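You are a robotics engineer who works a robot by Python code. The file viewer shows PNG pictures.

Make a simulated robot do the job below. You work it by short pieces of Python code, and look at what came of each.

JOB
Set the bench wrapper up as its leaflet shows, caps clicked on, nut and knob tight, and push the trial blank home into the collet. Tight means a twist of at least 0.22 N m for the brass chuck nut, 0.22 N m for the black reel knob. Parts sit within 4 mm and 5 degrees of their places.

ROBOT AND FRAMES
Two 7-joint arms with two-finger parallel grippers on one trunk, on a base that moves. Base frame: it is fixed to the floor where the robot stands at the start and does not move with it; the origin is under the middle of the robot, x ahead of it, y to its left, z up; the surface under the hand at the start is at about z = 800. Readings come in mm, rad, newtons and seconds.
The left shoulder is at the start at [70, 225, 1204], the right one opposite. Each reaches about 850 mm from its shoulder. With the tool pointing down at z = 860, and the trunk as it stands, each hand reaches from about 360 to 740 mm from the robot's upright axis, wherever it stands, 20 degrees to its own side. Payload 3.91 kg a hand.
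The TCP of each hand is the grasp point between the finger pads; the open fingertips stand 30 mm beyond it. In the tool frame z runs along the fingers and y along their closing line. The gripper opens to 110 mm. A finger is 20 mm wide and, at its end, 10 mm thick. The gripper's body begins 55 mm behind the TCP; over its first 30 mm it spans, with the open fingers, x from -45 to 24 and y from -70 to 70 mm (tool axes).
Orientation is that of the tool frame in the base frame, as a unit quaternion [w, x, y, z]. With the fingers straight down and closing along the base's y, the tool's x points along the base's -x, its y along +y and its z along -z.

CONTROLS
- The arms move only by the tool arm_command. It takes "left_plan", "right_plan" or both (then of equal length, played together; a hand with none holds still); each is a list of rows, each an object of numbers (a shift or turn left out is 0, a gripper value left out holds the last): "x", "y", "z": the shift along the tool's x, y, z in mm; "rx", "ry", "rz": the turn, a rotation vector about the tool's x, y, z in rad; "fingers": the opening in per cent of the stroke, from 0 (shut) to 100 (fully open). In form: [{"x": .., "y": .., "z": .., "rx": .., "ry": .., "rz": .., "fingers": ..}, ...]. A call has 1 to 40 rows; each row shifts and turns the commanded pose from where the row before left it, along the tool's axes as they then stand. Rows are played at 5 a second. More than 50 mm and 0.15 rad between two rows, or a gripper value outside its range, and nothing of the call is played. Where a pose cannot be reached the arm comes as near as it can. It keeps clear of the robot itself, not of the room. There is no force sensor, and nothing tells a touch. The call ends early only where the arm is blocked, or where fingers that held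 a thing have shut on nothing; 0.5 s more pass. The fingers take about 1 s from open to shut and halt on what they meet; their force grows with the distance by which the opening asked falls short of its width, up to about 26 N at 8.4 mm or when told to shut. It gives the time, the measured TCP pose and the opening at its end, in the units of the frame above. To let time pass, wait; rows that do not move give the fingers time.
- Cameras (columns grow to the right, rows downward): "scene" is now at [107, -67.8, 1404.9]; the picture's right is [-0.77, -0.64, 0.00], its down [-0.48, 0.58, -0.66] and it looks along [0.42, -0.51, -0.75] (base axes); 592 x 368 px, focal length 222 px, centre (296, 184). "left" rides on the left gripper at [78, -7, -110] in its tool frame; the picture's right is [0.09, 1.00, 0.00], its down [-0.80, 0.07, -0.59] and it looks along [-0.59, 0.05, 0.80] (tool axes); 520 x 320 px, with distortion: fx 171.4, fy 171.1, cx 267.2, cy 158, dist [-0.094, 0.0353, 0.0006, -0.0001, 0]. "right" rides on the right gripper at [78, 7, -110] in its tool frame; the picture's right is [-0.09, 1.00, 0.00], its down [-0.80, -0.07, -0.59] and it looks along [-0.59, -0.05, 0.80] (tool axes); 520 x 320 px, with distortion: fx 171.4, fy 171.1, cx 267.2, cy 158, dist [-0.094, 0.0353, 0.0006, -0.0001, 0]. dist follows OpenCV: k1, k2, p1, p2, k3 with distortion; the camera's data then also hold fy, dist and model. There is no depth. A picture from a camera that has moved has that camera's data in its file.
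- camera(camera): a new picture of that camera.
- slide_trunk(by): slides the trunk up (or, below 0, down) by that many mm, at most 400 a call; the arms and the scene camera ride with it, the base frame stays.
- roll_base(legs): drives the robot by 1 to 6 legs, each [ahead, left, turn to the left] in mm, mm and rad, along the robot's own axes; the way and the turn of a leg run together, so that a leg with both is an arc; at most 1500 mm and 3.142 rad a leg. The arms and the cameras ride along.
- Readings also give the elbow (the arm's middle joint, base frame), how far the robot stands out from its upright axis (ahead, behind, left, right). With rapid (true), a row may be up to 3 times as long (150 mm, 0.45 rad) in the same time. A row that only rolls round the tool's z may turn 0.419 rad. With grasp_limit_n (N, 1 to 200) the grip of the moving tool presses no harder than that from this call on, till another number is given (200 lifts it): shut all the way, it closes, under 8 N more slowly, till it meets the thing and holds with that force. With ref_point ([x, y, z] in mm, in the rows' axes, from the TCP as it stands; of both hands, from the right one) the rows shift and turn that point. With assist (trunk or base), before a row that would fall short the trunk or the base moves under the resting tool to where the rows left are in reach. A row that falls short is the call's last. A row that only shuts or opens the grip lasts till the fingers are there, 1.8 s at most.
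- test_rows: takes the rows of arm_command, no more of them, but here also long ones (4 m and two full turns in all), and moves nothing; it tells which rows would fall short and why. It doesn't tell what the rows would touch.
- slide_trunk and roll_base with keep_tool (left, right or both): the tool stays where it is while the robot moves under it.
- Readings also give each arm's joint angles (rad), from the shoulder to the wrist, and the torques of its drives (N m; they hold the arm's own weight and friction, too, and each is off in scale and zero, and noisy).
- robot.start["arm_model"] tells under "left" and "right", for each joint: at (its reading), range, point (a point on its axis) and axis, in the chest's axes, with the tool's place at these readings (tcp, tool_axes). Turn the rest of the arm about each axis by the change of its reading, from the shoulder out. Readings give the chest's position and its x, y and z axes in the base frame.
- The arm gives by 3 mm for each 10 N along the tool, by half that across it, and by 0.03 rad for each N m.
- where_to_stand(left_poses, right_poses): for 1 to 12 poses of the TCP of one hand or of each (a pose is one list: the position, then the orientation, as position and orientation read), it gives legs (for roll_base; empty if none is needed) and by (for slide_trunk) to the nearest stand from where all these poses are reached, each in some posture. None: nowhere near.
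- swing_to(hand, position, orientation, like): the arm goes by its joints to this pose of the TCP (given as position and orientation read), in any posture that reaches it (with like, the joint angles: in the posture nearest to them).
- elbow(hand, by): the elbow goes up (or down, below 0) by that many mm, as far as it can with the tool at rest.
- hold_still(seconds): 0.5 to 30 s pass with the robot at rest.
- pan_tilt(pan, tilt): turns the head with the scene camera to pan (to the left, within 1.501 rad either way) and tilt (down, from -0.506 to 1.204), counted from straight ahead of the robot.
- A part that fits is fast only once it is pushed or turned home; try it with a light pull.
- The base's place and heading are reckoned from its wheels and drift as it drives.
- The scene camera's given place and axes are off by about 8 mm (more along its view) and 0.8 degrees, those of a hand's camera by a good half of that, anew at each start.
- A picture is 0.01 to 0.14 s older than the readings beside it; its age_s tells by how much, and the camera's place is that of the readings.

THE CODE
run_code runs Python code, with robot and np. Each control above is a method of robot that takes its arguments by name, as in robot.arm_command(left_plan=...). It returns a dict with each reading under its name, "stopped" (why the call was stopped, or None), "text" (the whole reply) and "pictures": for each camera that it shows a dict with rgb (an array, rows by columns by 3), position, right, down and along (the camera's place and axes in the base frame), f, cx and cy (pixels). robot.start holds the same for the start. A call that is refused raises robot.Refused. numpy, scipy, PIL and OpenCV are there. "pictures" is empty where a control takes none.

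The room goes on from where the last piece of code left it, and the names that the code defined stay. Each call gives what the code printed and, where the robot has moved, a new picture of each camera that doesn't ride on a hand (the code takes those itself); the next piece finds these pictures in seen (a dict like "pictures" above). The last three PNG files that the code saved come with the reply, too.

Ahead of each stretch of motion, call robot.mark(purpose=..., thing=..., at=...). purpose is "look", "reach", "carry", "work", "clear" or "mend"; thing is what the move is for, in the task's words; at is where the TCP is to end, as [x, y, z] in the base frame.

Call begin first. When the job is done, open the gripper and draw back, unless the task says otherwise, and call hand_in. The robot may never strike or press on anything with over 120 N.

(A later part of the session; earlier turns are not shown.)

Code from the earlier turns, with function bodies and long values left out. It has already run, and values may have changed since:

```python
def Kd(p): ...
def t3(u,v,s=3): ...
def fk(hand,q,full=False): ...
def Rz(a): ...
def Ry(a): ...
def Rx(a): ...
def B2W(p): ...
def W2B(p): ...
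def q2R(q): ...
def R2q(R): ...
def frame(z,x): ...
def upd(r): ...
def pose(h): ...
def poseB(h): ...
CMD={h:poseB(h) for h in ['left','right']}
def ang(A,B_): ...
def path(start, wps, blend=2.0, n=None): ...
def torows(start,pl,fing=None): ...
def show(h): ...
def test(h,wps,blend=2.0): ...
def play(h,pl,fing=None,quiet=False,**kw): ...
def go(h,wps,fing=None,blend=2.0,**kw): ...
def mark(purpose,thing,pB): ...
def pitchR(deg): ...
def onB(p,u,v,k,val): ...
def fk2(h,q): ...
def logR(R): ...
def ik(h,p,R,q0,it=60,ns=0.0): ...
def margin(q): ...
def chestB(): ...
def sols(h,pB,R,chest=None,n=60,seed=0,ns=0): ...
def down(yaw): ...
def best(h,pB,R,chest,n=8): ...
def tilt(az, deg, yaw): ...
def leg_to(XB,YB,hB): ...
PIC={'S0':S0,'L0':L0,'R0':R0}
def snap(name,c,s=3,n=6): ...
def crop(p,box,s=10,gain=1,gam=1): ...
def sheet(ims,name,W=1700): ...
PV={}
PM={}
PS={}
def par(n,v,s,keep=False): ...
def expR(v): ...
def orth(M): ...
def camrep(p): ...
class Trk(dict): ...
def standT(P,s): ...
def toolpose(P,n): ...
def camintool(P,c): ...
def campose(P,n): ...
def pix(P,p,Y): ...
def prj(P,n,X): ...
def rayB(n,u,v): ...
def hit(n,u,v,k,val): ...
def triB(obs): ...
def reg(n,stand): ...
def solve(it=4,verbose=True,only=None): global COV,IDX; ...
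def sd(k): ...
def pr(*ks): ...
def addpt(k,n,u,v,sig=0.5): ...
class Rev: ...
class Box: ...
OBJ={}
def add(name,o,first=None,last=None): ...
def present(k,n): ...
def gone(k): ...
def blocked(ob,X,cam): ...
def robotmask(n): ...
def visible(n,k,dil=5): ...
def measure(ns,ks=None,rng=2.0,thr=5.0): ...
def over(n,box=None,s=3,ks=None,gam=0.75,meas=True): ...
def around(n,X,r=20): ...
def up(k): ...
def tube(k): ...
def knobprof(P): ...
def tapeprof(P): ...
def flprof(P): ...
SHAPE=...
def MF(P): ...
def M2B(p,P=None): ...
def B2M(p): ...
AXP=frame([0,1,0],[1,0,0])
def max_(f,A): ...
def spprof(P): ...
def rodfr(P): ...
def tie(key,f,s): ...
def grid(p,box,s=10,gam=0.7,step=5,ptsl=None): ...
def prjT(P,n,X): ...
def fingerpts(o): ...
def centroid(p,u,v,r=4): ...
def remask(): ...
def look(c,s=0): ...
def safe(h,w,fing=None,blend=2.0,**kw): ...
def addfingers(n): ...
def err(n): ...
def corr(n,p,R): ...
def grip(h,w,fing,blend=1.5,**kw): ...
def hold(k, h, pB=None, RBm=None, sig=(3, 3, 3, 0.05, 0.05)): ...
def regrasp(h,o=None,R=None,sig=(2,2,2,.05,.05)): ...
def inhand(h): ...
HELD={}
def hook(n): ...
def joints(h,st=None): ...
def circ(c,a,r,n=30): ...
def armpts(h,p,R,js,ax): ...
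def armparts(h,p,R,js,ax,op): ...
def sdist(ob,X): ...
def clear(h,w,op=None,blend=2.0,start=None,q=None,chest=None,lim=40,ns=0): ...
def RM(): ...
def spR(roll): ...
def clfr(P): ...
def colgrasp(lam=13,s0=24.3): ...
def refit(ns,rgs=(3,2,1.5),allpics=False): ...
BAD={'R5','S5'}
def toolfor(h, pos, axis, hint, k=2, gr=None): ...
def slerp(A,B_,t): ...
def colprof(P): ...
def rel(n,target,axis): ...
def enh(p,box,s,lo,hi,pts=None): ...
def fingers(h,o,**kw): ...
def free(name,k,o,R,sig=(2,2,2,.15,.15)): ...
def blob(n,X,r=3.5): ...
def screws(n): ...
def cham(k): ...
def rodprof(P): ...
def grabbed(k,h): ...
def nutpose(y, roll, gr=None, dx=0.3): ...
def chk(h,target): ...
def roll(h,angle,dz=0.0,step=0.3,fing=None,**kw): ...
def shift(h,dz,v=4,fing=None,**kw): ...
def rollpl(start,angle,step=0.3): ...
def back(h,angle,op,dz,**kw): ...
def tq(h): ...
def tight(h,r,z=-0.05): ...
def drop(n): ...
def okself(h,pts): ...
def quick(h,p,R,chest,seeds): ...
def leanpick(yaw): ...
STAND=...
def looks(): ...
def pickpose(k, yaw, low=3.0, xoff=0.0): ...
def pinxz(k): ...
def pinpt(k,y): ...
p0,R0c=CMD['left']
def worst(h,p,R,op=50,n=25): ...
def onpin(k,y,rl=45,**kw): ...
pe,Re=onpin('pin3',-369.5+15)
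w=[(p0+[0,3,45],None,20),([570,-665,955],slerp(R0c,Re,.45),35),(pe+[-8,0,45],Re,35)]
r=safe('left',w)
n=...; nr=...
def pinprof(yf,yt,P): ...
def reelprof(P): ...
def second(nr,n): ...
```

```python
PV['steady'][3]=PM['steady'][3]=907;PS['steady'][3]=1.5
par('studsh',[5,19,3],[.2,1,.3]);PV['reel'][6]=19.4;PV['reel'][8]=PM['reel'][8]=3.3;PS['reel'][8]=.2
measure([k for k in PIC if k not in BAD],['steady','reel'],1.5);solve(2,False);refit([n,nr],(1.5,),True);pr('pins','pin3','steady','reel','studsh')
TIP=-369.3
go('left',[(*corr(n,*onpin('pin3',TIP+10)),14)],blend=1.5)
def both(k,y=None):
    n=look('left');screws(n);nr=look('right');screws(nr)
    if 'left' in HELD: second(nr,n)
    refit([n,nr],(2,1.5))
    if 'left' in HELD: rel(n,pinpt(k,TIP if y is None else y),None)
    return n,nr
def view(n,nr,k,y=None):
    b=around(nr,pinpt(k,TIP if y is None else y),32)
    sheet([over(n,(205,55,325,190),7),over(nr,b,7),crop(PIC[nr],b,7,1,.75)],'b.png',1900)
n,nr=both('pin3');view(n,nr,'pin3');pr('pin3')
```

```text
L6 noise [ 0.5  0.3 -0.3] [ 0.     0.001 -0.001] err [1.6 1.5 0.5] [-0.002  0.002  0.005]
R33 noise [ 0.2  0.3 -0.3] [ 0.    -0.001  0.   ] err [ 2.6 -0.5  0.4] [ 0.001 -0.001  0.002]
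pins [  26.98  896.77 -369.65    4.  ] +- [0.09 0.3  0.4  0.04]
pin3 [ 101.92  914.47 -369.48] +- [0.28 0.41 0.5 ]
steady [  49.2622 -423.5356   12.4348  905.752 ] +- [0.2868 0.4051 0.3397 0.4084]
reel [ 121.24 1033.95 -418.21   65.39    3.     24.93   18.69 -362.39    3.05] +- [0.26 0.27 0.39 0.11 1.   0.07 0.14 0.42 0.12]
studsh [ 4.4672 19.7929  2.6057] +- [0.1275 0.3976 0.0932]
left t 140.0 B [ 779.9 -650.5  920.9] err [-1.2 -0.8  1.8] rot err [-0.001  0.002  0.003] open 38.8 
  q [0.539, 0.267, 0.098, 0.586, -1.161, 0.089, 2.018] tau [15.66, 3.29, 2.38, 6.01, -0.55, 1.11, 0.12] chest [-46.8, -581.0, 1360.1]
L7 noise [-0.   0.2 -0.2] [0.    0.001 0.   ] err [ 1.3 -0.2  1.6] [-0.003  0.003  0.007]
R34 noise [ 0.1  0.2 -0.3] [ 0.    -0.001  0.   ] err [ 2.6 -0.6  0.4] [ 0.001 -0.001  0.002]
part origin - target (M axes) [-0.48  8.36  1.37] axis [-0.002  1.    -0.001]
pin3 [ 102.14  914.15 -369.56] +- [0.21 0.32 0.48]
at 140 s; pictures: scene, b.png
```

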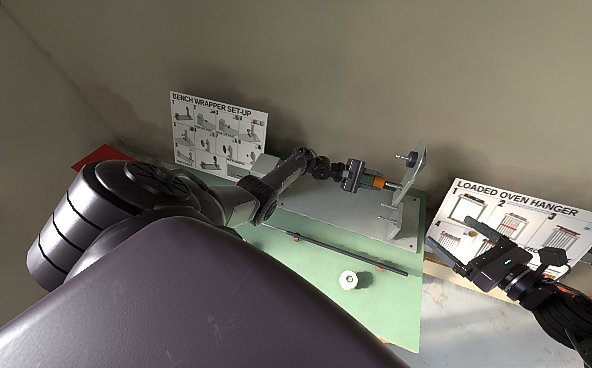

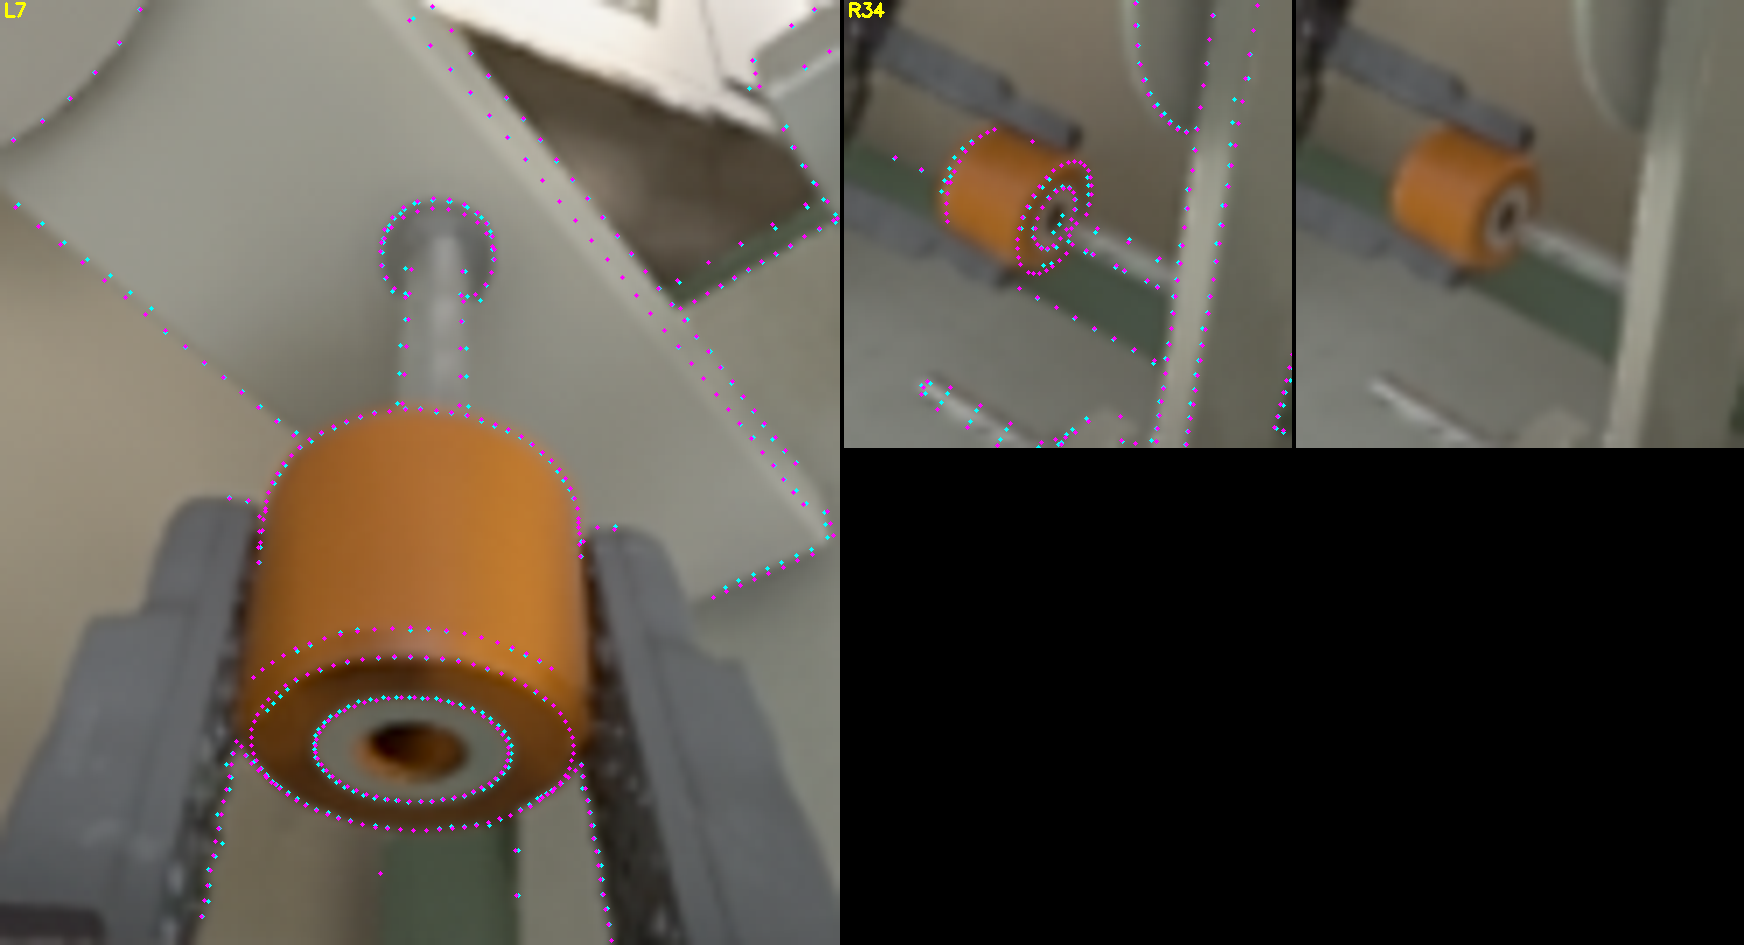

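```python
def slide(k,n,y0,y1,rl=45,v=9,**kw):
    return go('left',[(*corr(n,*onpin(k,y0+3,rl)),4),(*corr(n,*onpin(k,y0-5,rl)),4),(*corr(n,*onpin(k,y1+4,rl)),v),(*corr(n,*onpin(k,y1,rl)),4)],blend=1,**kw)
slide('pin3',n,TIP,-421)
n,nr=both('pin3',0);view(n,nr,'pin3',-390)
```

```text
left t 142.4 B [ 781.  -706.9  919.5] err [-0.1  3.   1.8] rot err [-0.001  0.004  0.005] open 38.8 
  q [0.616, 0.18, 0.045, 0.49, -1.068, 0.086, 1.984] tau [16.02, -1.39, 0.32, 5.32, -0.94, 0.58, 0.14] chest [-46.8, -580.7, 1360.0]
L8 noise [-0.3  0.  -0.1] [-0.    -0.    -0.001] err [1.7 3.3 1.9] [-0.003  0.004  0.009]
R35 noise [-0.2  0.1 -0.4] [ 0.    -0.     0.001] err [3.8 0.2 0.8] [0.    0.001 0.004]
part origin - target (M axes) [   0.44 -417.57    0.42] axis [-0.001  1.     0.   ]
at 142 s; pictures: scene, b.png
```

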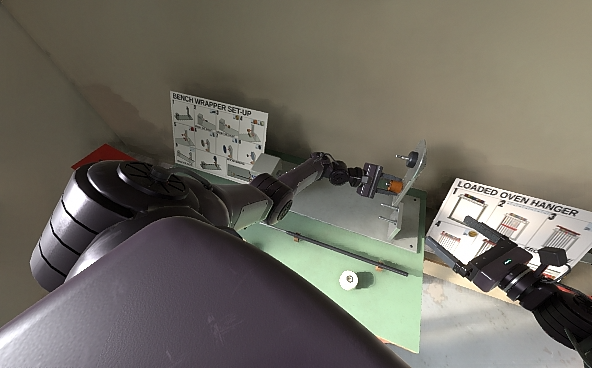

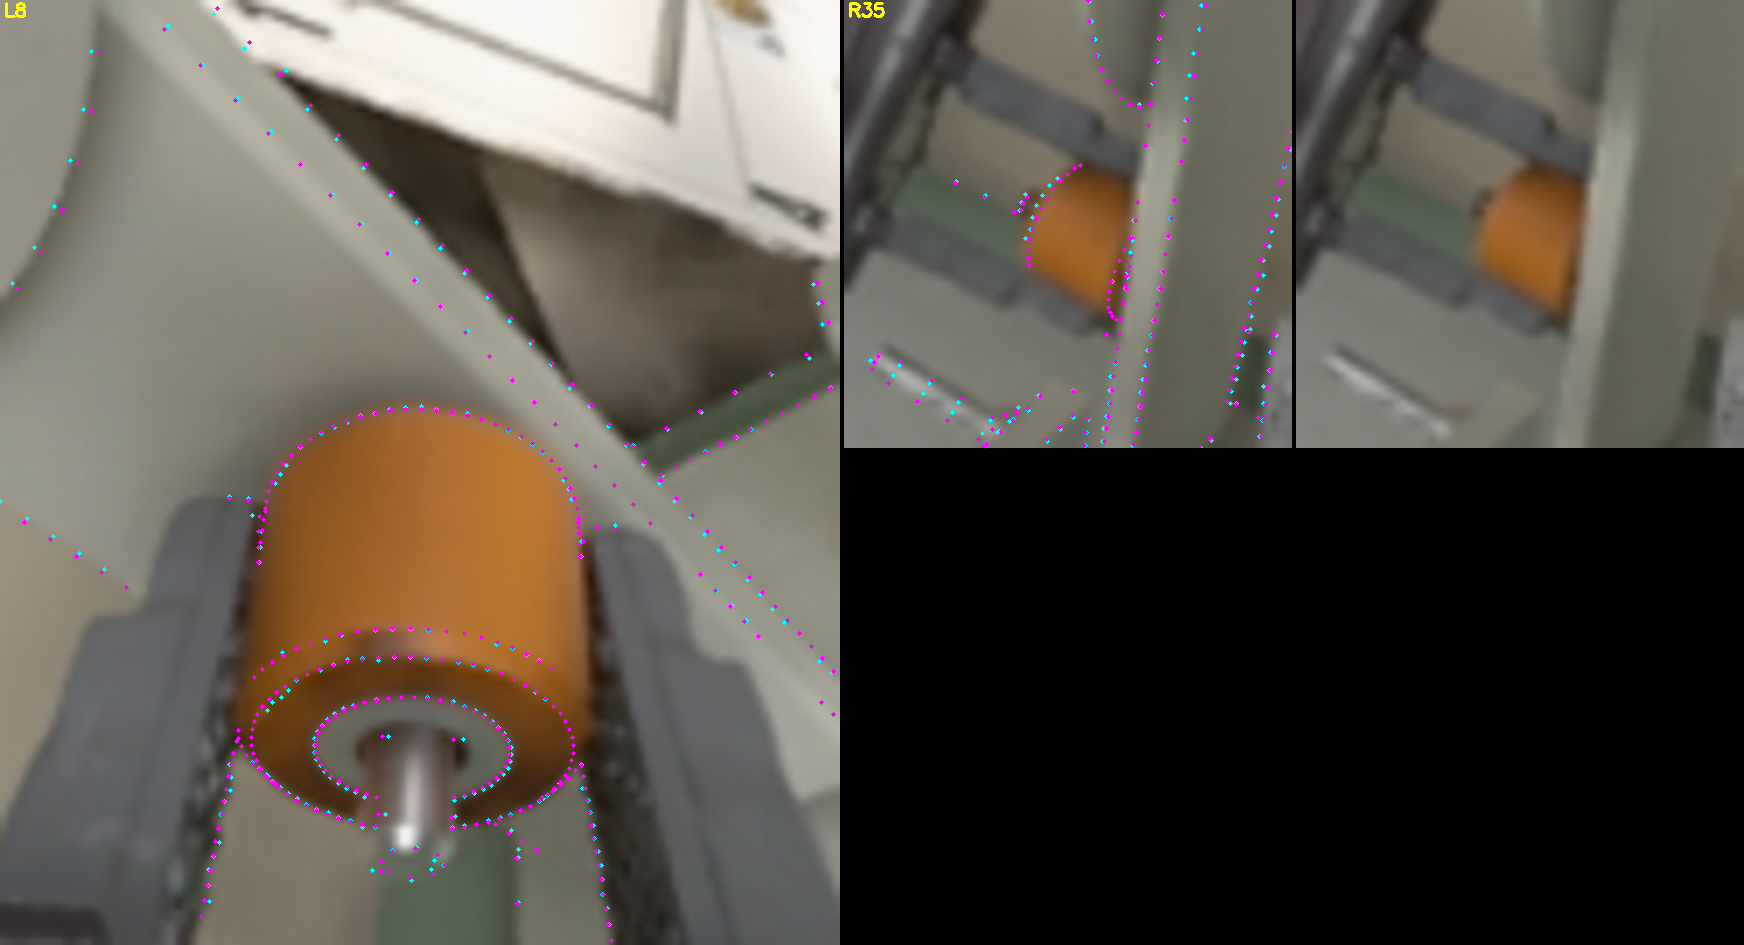

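```python
def placed(name,k,pin,y,sig=1.0):
    HELD.pop('left',None);par('y_'+name,[0,y,-0.3],[.4,sig,.5]);SHAPE[name]=SHAPE[k]
    def fr(P):
        x,z={'pin1':lambda:(-P['pins'][0],P['pins'][1]),'pin2':lambda:(P['pins'][0],P['pins'][1]),'pin3':lambda:P['pin3'][:2],'reel':lambda:P['reel'][:2]}[pin]()
        return M2B(P['y_'+name]+[x,0,z],P),MF(P)[1]@AXP
    add(name,Rev(fr,*SHAPE[k]),len(PIC))
placed('orangeP','orange','pin3',-417.6)
p0,R0c=CMD['left'];pg,Rg=pickpose('white2',-0.6,3,4.0)
w=[(p0+[-3,48,4],None,20),(p0+[-70,58,45],slerp(R0c,Rg,.15),35),([560,-640,940],slerp(R0c,Rg,.6)),(pg+[-5,4,52],Rg)]
clear('left',w,op=58,lim=30)
mark('clear','orange roller',w[0][0]);fingers('left',54,quiet=True)
mark('reach','white roller',pg)
r=safe('left',w,fing={6:66})
if r:
    n=look('left');screws(n);nr=look('right');screws(nr);refit([n,nr]);pr('white','white2_xy','y_orangeP')
    sheet([over(n,(200,20,330,150),7),over(nr,(240,80,330,170),8)],'b.png',1900)
```

```text
20 rows; end q [ 0.12  0.61 -0.99  2.02 -0.54 -1.29  1.44] least margin (np.float64(0.22), 7, 5) 
   {'fing-orangeP': (9.8, 1), 'fing-post': (11.5, 0), 'fing-pin2': (16.8, 4), 'fing-white2': (21.4, 19), 'fing-pin3': (22.8, 0), 'fing-reel': (23.8, 0), 'fing-steady': (24.1, 0), 'wrist-nut2': (29.4, 2)}
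left t 149.1 B [ 449.  -644.6  891.5] err [-0.8 -0.5  3.3] rot err [ 0.003  0.002 -0.001] open 65.9 
  q [0.12, 0.609, -0.986, 2.026, -0.586, -1.29, 1.491] tau [6.01, -0.24, 3.89, 6.6, 0.41, 0.05, 0.1] chest [-48.0, -580.1, 1360.7]
L9 noise [-0.2 -0.6  0.5] [ 0.    -0.001 -0.   ] err [ 1.5 -1.9  2.9] [0.003 0.003 0.004]
R36 noise [ 0.  -0.   0.2] [0.    0.    0.001] err [ 3.1 -1.2  0.3] [0.001 0.    0.003]
white [34.32 24.96 10.77  1.74] +- [0.07 0.03 0.03 0.03]
white2_xy [ 459.91 -651.65] +- [0.23 0.25]
y_orangeP [   0.13 -416.42    0.17] +- [0.34 0.47 0.37]
at 149 s; pictures: scene, b.png
```

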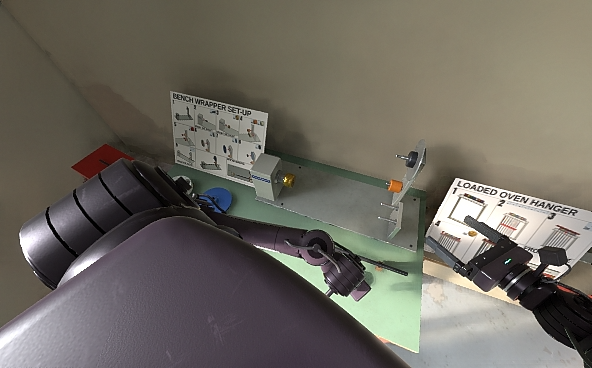

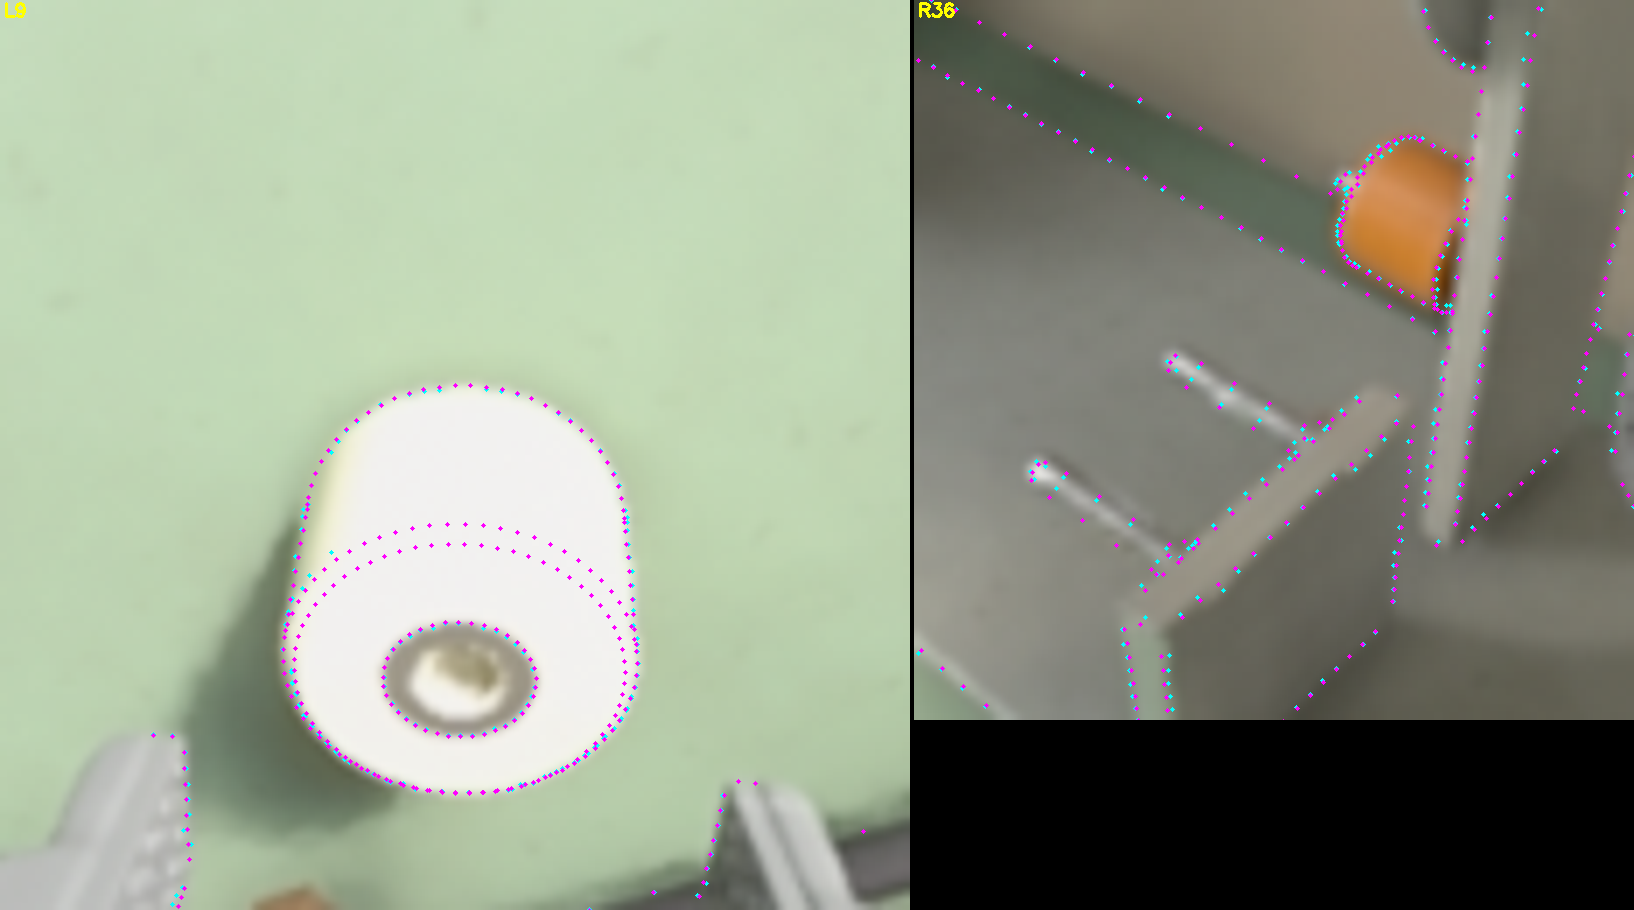

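```python
pg,Rg=pickpose('white2',-0.6,3,4.0)
grip('left',[(*corr(n,pg,Rg),18)],0)
n=grabbed('white2','left')
p0,R0c=CMD['left'];RL=35
pe,Re=corr('L7',*onpin('pin2',TIP+9,RL))
w=[(p0+[0,0,45],None,20),([560,-640,935],slerp(R0c,Re,.5),35),(pe+[-25,7,28],Re,35),(pe,Re,12)]
for ns_ in (0,.3): clear('left',w+[(*onpin('pin2',-418,RL),10)],ns=ns_,lim=30)
test('left',w+[(*onpin('pin2',-418,RL),10)]);
```

```text
left t 151.7 B [ 450.7 -646.8  836.2] err [-2.6 -0.5  3. ] rot err [-0.001  0.004  0.004] open 49.2 
  q [0.271, 0.634, -1.251, 1.864, -0.325, -1.148, 1.44] tau [6.43, -0.12, 3.29, 6.02, 0.45, 0.1, 0.12] chest [-47.9, -580.0, 1360.7]
L10 noise [-0.3 -0.3  0.2] [ 0.    -0.001 -0.001] err [-0.5 -1.7  2.7] [-0.001  0.005  0.009]
in hand [ 4.22  0.03 35.12] [-0.345 -0.004 -0.939]
28 rows; end q [ 0.25  0.23 -0.15  1.   -0.83  0.23  2.07] least margin (np.float64(0.52), 4, 4) 
   {'part-table': (2.2, 0), 'part-pin2': (2.7, 27), 'wrist-nut2': (4.2, 20), 'fing-table': (5.1, 0), 'part-steady': (5.9, 27), 'fing-steady': (8.5, 27), 'fing-pin2': (16.2, 27), 'part-pin1': (18.3, 17), 'body-plate': (19.0, 21), 'fing-pin1': (19.1, 17), 'wrist-spindle': (20.3, 20), 'fing-orangeP': (22.9, 27), 'body-table': (27.5, 21), 'fing-post': (27.5, 27), 'part-rod': (27.8, 5), 'part-post': (28.3, 27), 'body-pin1': (29.3, 27), 'part-orangeP': (29.9, 27)}
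28 rows; end q [ 0.25  0.18 -0.06  0.98 -0.9   0.17  2.  ] least margin (np.float64(0.51), 8, 5) 
   {'part-table': (2.2, 0), 'wrist-nut2': (2.7, 20), 'part-pin2': (2.7, 27), 'fing-table': (5.1, 0), 'part-steady': (5.9, 27), 'fing-steady': (8.5, 27), 'fing-pin2': (16.2, 27), 'part-pin1': (18.3, 17), 'wrist-spindle': (18.3, 20), 'body-plate': (19.0, 21), 'fing-pin1': (19.1, 17), 'fing-orangeP': (22.9, 27), 'body-table': (27.5, 21), 'fing-post': (27.5, 27), 'part-rod': (27.8, 5), 'part-post': (28.3, 27), 'body-pin1': (29.3, 27), 'part-orangeP': (29.9, 27)}
28 every row is in reach
at 152 s; pictures: scene
```

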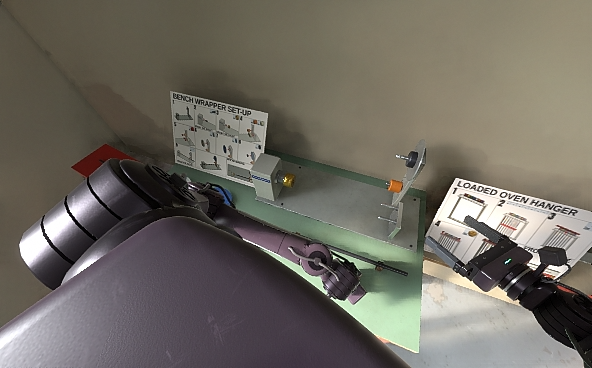

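```python
def nutroom(k,y,rl,q0):
    p,R=onpin(k,y,rl);a,A=standT(PV,STAND);c,C=chestB();out=[]
    for q,pts in sols('left',p,R,n=30):
        if q[1]>1.3 or q[5]<-1: continue
        _,_,js,ax=fk2('left',q);parts=armparts('left',p,R,js@C.T+c,ax@C.T,50)
        d=min(round(float(sdist(OBJ[k_],parts[x]))) for k_ in ['nut2','hs','spindle','plate','rod'] for x in('wrist','fore'));out.append((round(float(q[2]),1),d,round(float(q[4]),1),round(float(q[6]),1)))
    print(k,rl,sorted(out))
for rl in (0,20,50,65,80): nutroom('pin2',TIP+9,rl,None)
for rl in (0,25): nutroom('pin1',TIP+9,rl,None)
```

```text
pin2 0 [(-2.2, 29, 1.2, -3.0), (-1.8, 34, 1.0, 3.0), (-0.8, 29, -0.1, 2.1), (-0.5, 18, -0.5, 1.8), (-0.1, 13, -0.9, 1.4), (0.1, 5, -1.1, 1.2), (0.3, -6, -1.2, 1.0), (0.7, 11, -1.4, 0.8)]
pin2 20 [(-2.4, 18, 1.1, -2.7), (-2.2, 27, 1.0, -2.8), (-2.0, 33, 0.9, -3.0), (-1.5, 36, 0.5, 3.0), (-0.8, 26, -0.1, 2.4), (-0.4, 15, -0.5, 2.1), (0.3, 7, -1.1, 1.5), (0.6, 4, -1.3, 1.3), (1.0, 15, -1.4, 1.2)]
pin2 50 [(-2.4, 4, 0.9, -2.3), (-2.2, 13, 0.8, -2.4), (-1.3, 35, 0.1, -3.0), (-0.8, 36, -0.3, 2.9), (0.1, 0, -1.1, 2.2)]
pin2 65 [(-2.4, 11, 0.9, -2.0), (-2.2, 14, 0.7, -2.2), (-1.3, 35, -0.1, -2.8), (-1.0, 38, -0.3, -3.0), (-0.6, 37, -0.6, 3.0), (0.0, 11, -1.1, 2.5), (2.6, 27, 1.4, -1.3)]
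pin2 80 [(-2.4, 21, 0.8, -1.7), (-2.2, 20, 0.6, -1.9), (-1.4, 37, -0.1, -2.5), (-0.8, 40, -0.7, -3.0), (-0.4, 38, -1.0, 3.0), (-0.1, 32, -1.2, 2.8), (2.6, 37, 1.4, -1.0)]
pin1 0 [(-2.1, 26, 1.2, 3.0), (-0.9, 30, 0.2, 2.2), (-0.5, 25, -0.3, 1.9), (-0.3, 26, -0.6, 1.6), (0.4, 38, -1.2, 1.1), (0.7, 11, -1.4, 0.9)]
pin1 25 [(-2.5, 61, 1.1, -2.8), (-2.3, 63, 1.0, -2.9), (-2.1, 66, 0.9, -3.0), (-1.6, 65, 0.6, 3.0), (-0.7, 56, -0.2, 2.4), (-0.4, 55, -0.5, 2.2), (0.4, 58, -1.2, 1.6), (0.7, 42, -1.4, 1.5)]
at 152 s; pictures: none, as the robot has not moved
```

```python
for RL in (0,55):
  pe,Re=corr('L7',*onpin('pin2',TIP+9,RL));Re0=onpin('pin2',TIP+9,0)[1]
  for nme,Rm in [('plain',slerp(R0c,Re,.5)),('late',slerp(R0c,Re0,.5)),('fwd',Rz(-.6)@pitchR(30)),('fwd rolled',Rz(-.7)@pitchR(30)@Rz(-1.2))]:
    w=[(p0+[0,0,45],None,20),([560,-640,935],Rm,35),(pe+[-25,7,28],Re,35),(pe,Re,12)]
    print(RL,nme,end=' ');clear('left',w,lim=24)
```

```text
0 plain 20 rows; end q [ 0.23  0.48 -0.58  1.01 -0.34  0.74  1.87] least margin (np.float64(0.49), 4, 4) 
   {'part-table': (2.3, 0), 'fing-table': (5.2, 0), 'part-pin2': (10.9, 19), 'body-plate': (14.6, 19), 'part-pin1': (18.1, 15), 'wrist-nut2': (19.5, 19), 'fing-pin1': (22.1, 14), 'body-table': (23.0, 19), 'fing-pin2': (23.2, 16)}
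0 late 20 rows; end q [ 0.23  0.48 -0.58  1.01 -0.34  0.74  1.88] least margin (np.float64(0.49), 4, 4) 
   {'part-table': (2.3, 0), 'fing-table': (5.2, 0), 'part-pin2': (10.9, 19), 'body-plate': (14.6, 19), 'part-pin1': (18.1, 15), 'wrist-nut2': (19.6, 19), 'fing-pin1': (22.1, 14), 'body-table': (23.0, 19), 'fing-pin2': (23.2, 16)}
0 fwd 25 rows; end q [ 0.63  0.57 -1.72  0.86  0.91  0.56  2.93] least margin (np.float64(0.08), 23, 7) 
   {'part-table': (2.1, 0), 'fing-table': (5.0, 0), 'part-pin2': (10.9, 24), 'body-plate': (14.6, 24), 'part-pin1': (18.5, 19), 'body-table': (23.0, 24), 'fing-pin2': (23.1, 21)}
0 fwd rolled 23 rows; end q [ 0.37  0.6  -1.08  1.02  0.28  0.75  2.38] least margin (np.float64(0.46), 6, 4) 
   {'part-table': (2.3, 0), 'fing-table': (5.2, 0), 'part-pin2': (10.9, 22), 'body-plate': (14.6, 22), 'part-pin1': (18.0, 18), 'fing-pin1': (22.1, 17), 'body-table': (23.0, 22), 'fing-pin2': (23.2, 19)}
55 plain 23 rows; end q [ 0.26  0.19  0.19  0.95 -1.18 -0.05  2.24] least margin (np.float64(0.19), 11, 5) 
   {'wrist-nut2': (-4.8, 22), 'part-table': (2.4, 0), 'wrist-spindle': (3.2, 22), 'fing-table': (5.3, 0), 'part-pin2': (10.9, 22), 'fing-pin1': (16.9, 19), 'part-pin1': (18.4, 18)}
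55 late 25 rows; end q [ 0.27  0.51 -0.42  1.11 -0.75  0.37  2.67] least margin (np.float64(0.27), 20, 7) 
   {'part-table': (2.1, 0), 'fing-table': (5.0, 0), 'part-pin2': (10.9, 24), 'fing-pin1': (16.8, 21), 'part-pin1': (18.7, 19)}
55 fwd 30 rows; end q [ 0.37  0.67 -0.78  1.17 -0.42  0.49  2.97] least margin (np.float64(0.0), 21, 7) 
   {'part-table': (2.2, 0), 'fing-table': (5.1, 0), 'part-pin2': (10.9, 29), 'fing-pin1': (16.8, 26), 'part-pin1': (19.1, 25)}
55 fwd rolled 26 rows; end q [ 0.37  0.66 -0.78  1.17 -0.42  0.49  2.97] least margin (np.float64(0.0), 20, 7) 
   {'part-table': (2.4, 0), 'fing-table': (5.3, 0), 'part-pin2': (10.9, 25), 'fing-pin1': (16.9, 22), 'part-pin1': (18.5, 21)}
at 152 s; pictures: none, as the robot has not moved
```

```python
RL=42;pe,Re=corr('L7',*onpin('pin2',TIP+9,RL))
w=[(p0+[0,0,45],None,20),([560,-640,935],Rz(-.75)@pitchR(30)@Rz(-1.2),35),(pe+[-25,7,28],Re,35),(pe,Re,12)]
for ns_ in (0,.3): clear('left',w,ns=ns_)
mark('carry','white roller',onpin('pin2',-418,RL)[0])
r=safe('left',w)
if r and not r['stopped']:
    n,nr=both('pin2');view(n,nr,'pin2');pr('pins');clear('left',[(*onpin('pin2',-418,RL),10)])
```

```text
25 rows; end q [ 0.37  0.7  -0.91  1.2  -0.18  0.53  2.87] least margin (np.float64(0.11), 20, 7) 
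   {'part-table': (2.2, 0), 'fing-table': (5.1, 0), 'part-pin2': (10.9, 24), 'part-pin1': (18.5, 20), 'fing-pin1': (18.6, 21), 'body-plate': (22.6, 24), 'fing-pin2': (25.2, 24), 'part-rod': (29.4, 5), 'fing-rod': (30.5, 7), 'body-table': (31.1, 24), 'wrist-nut2': (33.4, 24), 'fing-orangeP': (38.6, 24), 'part-orangeP': (38.8, 24)}
25 rows; end q [ 0.2   0.28 -0.01  1.03 -1.    0.18  2.14] least margin (np.float64(0.46), 6, 4) 
   {'wrist-nut2': (-0.1, 24), 'part-table': (2.2, 0), 'fing-table': (5.1, 0), 'part-pin2': (10.9, 24), 'wrist-spindle': (13.3, 24), 'part-pin1': (18.5, 20), 'fing-pin1': (18.6, 21), 'body-plate': (22.6, 24), 'fing-pin2': (25.2, 24), 'part-rod': (29.4, 5), 'wrist-hs': (29.6, 22), 'fing-rod': (30.5, 7), 'body-table': (31.1, 24), 'fing-orangeP': (38.6, 24), 'part-orangeP': (38.8, 24)}
left t 157.1 B [ 704.9 -647.4  901.5] err [-0.4  1.3  1.2] rot err [-0.002 -0.001  0.001] open 49.2 
  q [0.293, 0.654, -0.735, 1.206, -0.335, 0.506, 2.744] tau [11.51, 5.38, 6.48, 5.29, 1.08, 0.9, 0.18] chest [-46.9, -581.0, 1361.2]
L11 noise [-0.6  0.4 -0.2] [ 0.003  0.001 -0.   ] err [1.8 1.  0.5] [0.    0.001 0.006]
R37 noise [ 0.  -0.3  0.1] [-0.    -0.001  0.001] err [ 3.  -0.6  0.2] [ 0.001 -0.     0.002]
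part origin - target (M axes) [ 0.56 10.36 -1.23] axis [0.001 1.    0.003]
pins [  26.85  896.53 -369.69    3.97] +- [0.05 0.22 0.32 0.04]
8 rows; end q [ 0.38  0.52 -0.78  1.13 -0.33  0.43  2.73] least margin (np.float64(0.26), 0, 7) 
   {'part-pin2': (2.6, 7), 'part-steady': (5.8, 7), 'fing-steady': (8.4, 7), 'fing-pin1': (14.5, 7), 'fing-pin2': (15.9, 7), 'fing-orangeP': (19.6, 7), 'body-plate': (22.6, 0), 'part-pin1': (23.3, 7), 'fing-post': (25.5, 7), 'part-post': (28.4, 7), 'part-orangeP': (29.2, 7), 'body-pin1': (29.4, 7), 'body-table': (31.1, 0), 'wrist-nut2': (31.9, 0), 'fing-pin3': (33.4, 7)}
at 157 s; pictures: scene, b.png
```

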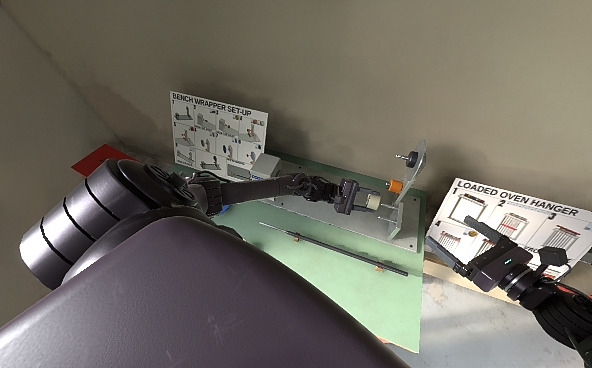

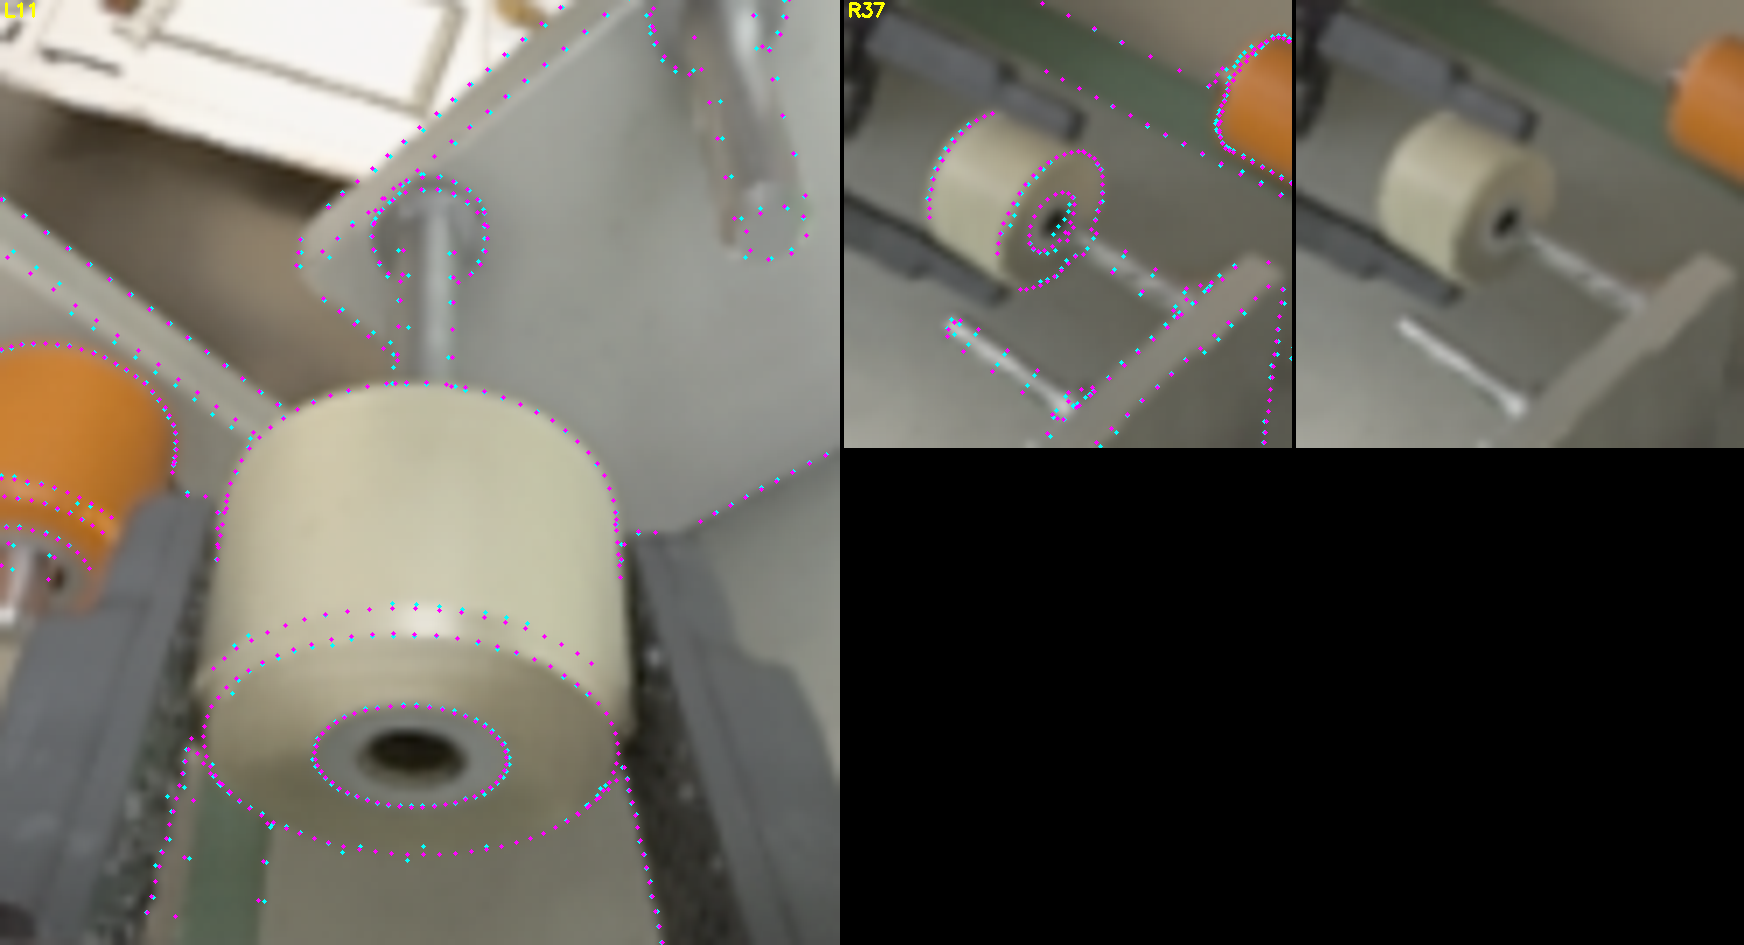

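```python
slide('pin2',n,TIP,-419.8,RL)
n,nr=both('pin2',0);view(n,nr,'pin2',-390)
H_=HELD.pop('left')
p0,R0c=CMD['left'];pg,Rg=pickpose('white1',-0.2,3,4.0)
w=[(p0+[-3,46,4],None,20),(p0+[-70,58,45],slerp(R0c,Rg,.15),35),([530,-480,950],slerp(R0c,Rg,.6)),(pg+[-5,0,50],Rg)]
for ns_ in (0,.1): clear('left',w+[(pg,Rg,15)],op=62,lim=30,ns=ns_)
test('left',w+[(pg,Rg,15)]);HELD['left']=H_
```

```text
left t 159.7 B [ 703.8 -707.7  902.9] err [-0.3  1.9  1.5] rot err [-0.001  0.005  0.004] open 49.2 
  q [0.363, 0.527, -0.761, 1.143, -0.342, 0.424, 2.719] tau [12.72, 0.96, 4.33, 4.69, 0.59, 0.44, 0.15] chest [-47.8, -579.8, 1361.0]
L12 noise [-0.6  0.4 -0.1] [ 0.002  0.    -0.001] err [1.9 2.7 0.7] [0.    0.004 0.007]
R38 noise [-0.3  0.7 -0.2] [ 0.    -0.001  0.001] err [ 2.6 -0.3  0.6] [ 0.001 -0.001  0.003]
part origin - target (M axes) [  -0.09 -418.01    0.18] axis [ 0.  1. -0.]
22 rows; end q [-0.38  1.53 -1.15  2.07  0.36 -0.57  1.57] least margin (np.float64(0.22), 14, 4) 
   {'fing-table': (3.0, 21), 'fing-white1': (5.6, 18), 'fing-pin1': (6.1, 3), 'fing-steady': (10.6, 0), 'fing-orangeP': (18.5, 0), 'body-plate': (23.9, 0), 'fing-cap3': (24.0, 21), 'fing-pin2': (24.5, 0), 'fing-post': (25.3, 0)}
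22 rows; end q [-0.94 -0.1   0.6   2.05 -0.64 -0.69  0.36] least margin (np.float64(0.07), 16, 1) 
   {'fing-table': (3.0, 21), 'fing-white1': (5.6, 18), 'fing-pin1': (6.1, 3), 'fing-steady': (10.6, 0), 'fing-orangeP': (18.5, 0), 'body-plate': (23.9, 0), 'fing-cap3': (24.0, 21), 'fing-pin2': (24.5, 0), 'fing-post': (25.3, 0)}
22 every row is in reach
at 160 s; pictures: scene, b.png
```

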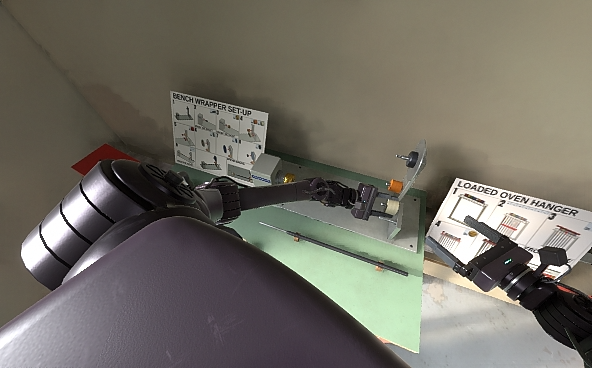

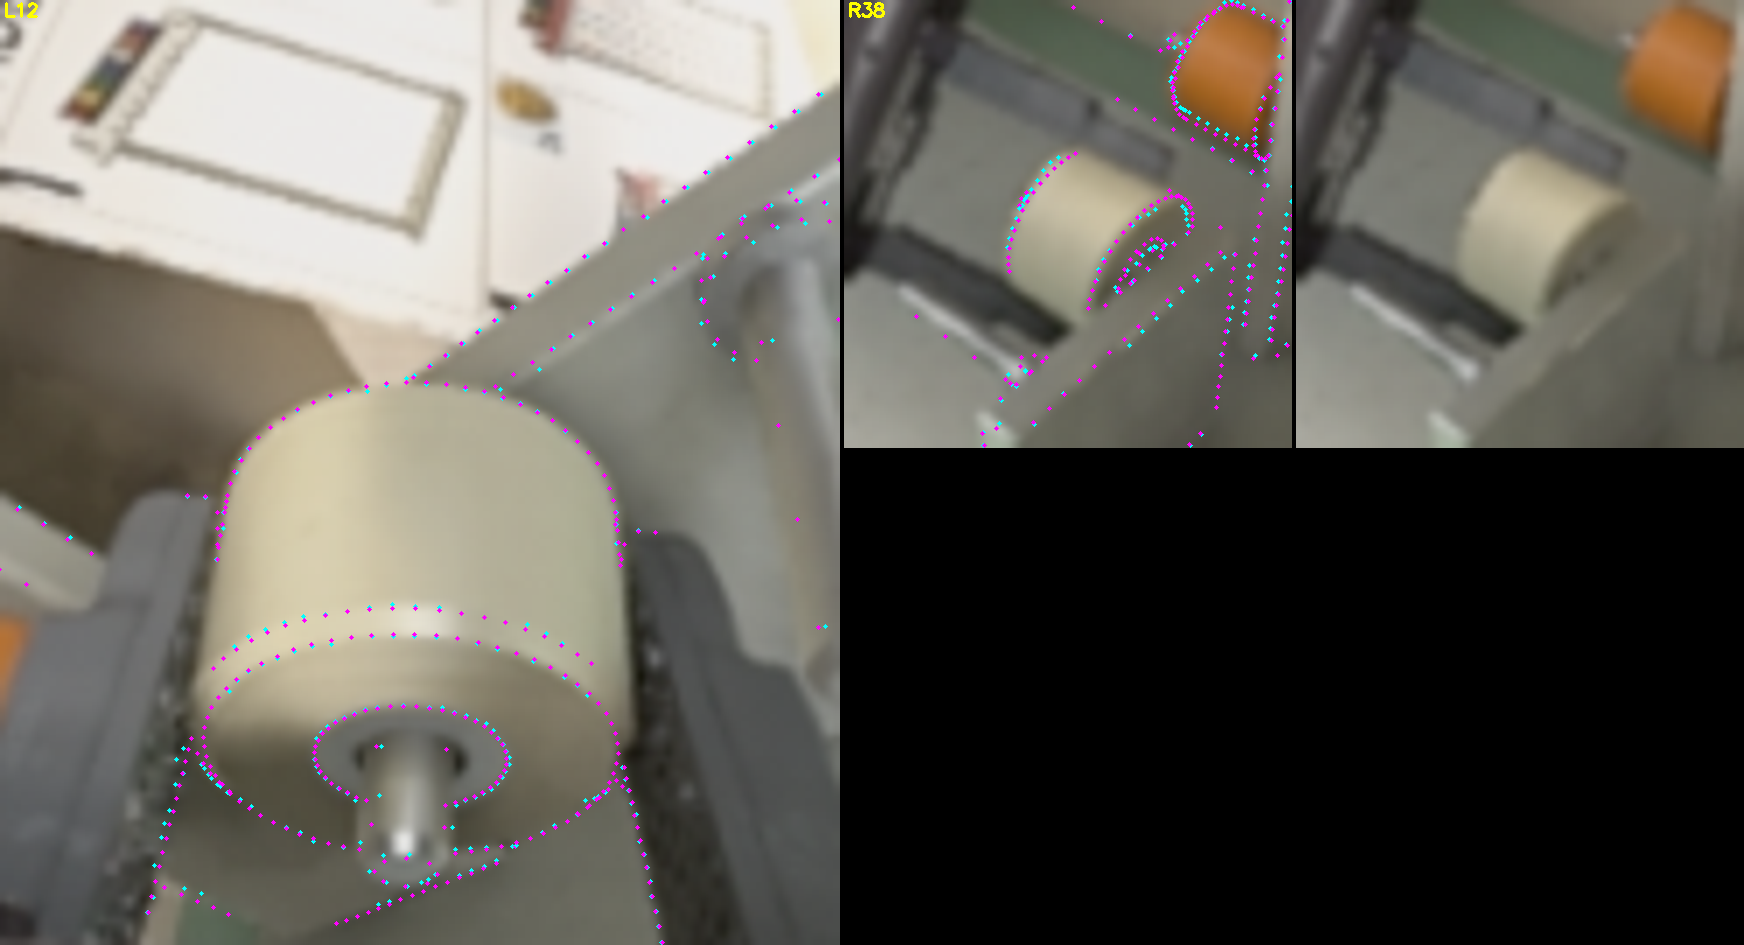

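```python
placed('white2P','white2','pin2',-417.9)
for yw in (-.2,-.6,-1.0):
  pg,Rg=pickpose('white1',yw,3,4.0)
  for nme,Rm in [('plain',slerp(R0c,Rg,.6)),('down first',Rz(-1.3)@pitchR(60)@Rz(-1.0))]:
    w=[(p0+[-2,56,3],None,20),(p0+[-60,66,50],slerp(R0c,Rm,.2),30),([530,-480,945],Rm),(pg+[-5,0,50],Rg)]
    print(yw,nme,end=' ');clear('left',w+[(pg,Rg,15)],op=62,lim=22,ns=0.03)
```

```text
-0.2 plain ik fails at 16 [-1.15  0.58  0.44  2.26 -0.67 -0.6   1.32]
ik fails at 17 [-1.15  0.31  0.49  2.24 -0.63 -0.64  0.94]
ik fails at 18 [-1.15  0.18  0.51  2.2  -0.58 -0.64  0.71]
23 rows; end q [-1.03  0.07  0.49  2.06 -0.54 -0.64  0.5 ] least margin (np.float64(0.0), 15, 1) 
   {'fing-table': (3.0, 22), 'fing-white1': (5.6, 19), 'fing-white2P': (6.6, 1), 'fing-steady': (10.7, 0), 'fing-pin1': (14.0, 4), 'fing-orangeP': (18.3, 0)}
-0.2 down first 25 rows; end q [-0.48  1.53 -1.05  2.07  0.36 -0.57  1.57] least margin (np.float64(0.22), 17, 4) 
   {'fing-table': (3.0, 24), 'fing-white1': (5.7, 21), 'fing-white2P': (6.6, 1), 'fing-steady': (10.8, 0), 'fing-pin1': (15.3, 4), 'fing-orangeP': (18.3, 0)}
-0.6 plain 24 rows; end q [-0.53  1.58 -1.    2.03  0.33 -0.36  1.26] least margin (np.float64(0.28), 16, 4) 
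   {'fing-table': (3.0, 23), 'fing-white1': (5.1, 20), 'fing-white2P': (6.6, 1), 'fing-steady': (10.8, 0), 'fing-pin1': (14.5, 4), 'fing-orangeP': (18.3, 0), 'fing-cap3': (20.6, 23)}
-0.6 down first 25 rows; end q [-0.47  1.58 -1.06  2.03  0.33 -0.36  1.25] least margin (np.float64(0.25), 17, 4) 
   {'fing-table': (3.0, 24), 'fing-white1': (5.1, 21), 'fing-white2P': (6.6, 1), 'fing-steady': (10.8, 0), 'fing-pin1': (15.4, 4), 'fing-orangeP': (18.3, 0), 'fing-cap3': (20.6, 24)}
-1.0 plain 25 rows; end q [-0.45  1.62 -1.04  1.98  0.22 -0.17  0.95] least margin (np.float64(0.33), 0, 7) 
   {'fing-table': (3.0, 24), 'fing-white1': (5.1, 21), 'fing-white2P': (6.6, 1), 'fing-steady': (11.0, 0), 'fing-pin1': (15.3, 4), 'fing-orangeP': (18.3, 0)}
-1.0 down first 25 rows; end q [-0.46  1.62 -1.03  1.98  0.22 -0.17  0.95] least margin (np.float64(0.28), 16, 4) 
   {'fing-table': (3.0, 24), 'fing-white1': (5.0, 21), 'fing-white2P': (6.6, 1), 'fing-steady': (11.0, 0), 'fing-pin1': (16.0, 4), 'fing-orangeP': (18.3, 0)}
at 160 s; pictures: none, as the robot has not moved
```

```python
YW=-0.6;pg,Rg=pickpose('white1',YW,3,4.0);Rm=Rz(-1.3)@pitchR(60)@Rz(-1.0)
w=[(p0+[-2,56,3],None,20),(p0+[-60,66,50],slerp(R0c,Rm,.2),30),([530,-480,945],Rm),(pg+[-5,0,50],Rg)]
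mark('clear','white roller',w[0][0]);fingers('left',61,quiet=True)
mark('reach','white roller',pg)
r=safe('left',w,fing={8:66})
if r:
    n=look('left');screws(n);nr=look('right');screws(nr);refit([n,nr]);pr('white1_xy','y_orangeP','y_white2P','cap','cap3_xy')
    sheet([over(n,None,3)],'a.png')
    sheet([over(n,(200,20,330,150),7),over(nr,(240,80,330,170),8)],'b.png',1900)
```

```text
left t 166.2 B [ 429.7 -285.5  888.1] err [-1.6  0.2  1.9] rot err [ 0.001  0.004 -0.001] open 66.3 
  q [-0.346, 1.768, -1.248, 2.199, 0.401, -0.365, 1.276] tau [1.68, 10.22, 0.8, 2.2, 0.66, -0.02, 0.1] chest [-47.0, -579.0, 1361.4]
L13 noise [-0.2  0.2 -0.4] [ 0.    -0.001 -0.002] err [-1.3 -0.9  2.2] [0.001 0.004 0.001]
R39 noise [-0.8  0.  -0.1] [ 0.    -0.     0.001] err [ 3.  -0.   0.5] [0.    0.001 0.002]
white1_xy [ 441.41 -289.24] +- [0.2  0.22]
y_orangeP [  -0.29 -417.63   -0.36] +- [0.18 0.31 0.17]
y_white2P [  -0.16 -416.76   -0.21] +- [0.31 0.43 0.41]
cap [15.76 10.39  0.  ] +- [0.09 0.04 0.  ]
cap3_xy [ 455.99 -214.76] +- [0.22 0.25]
at 166 s; pictures: scene, a.png, b.png
```

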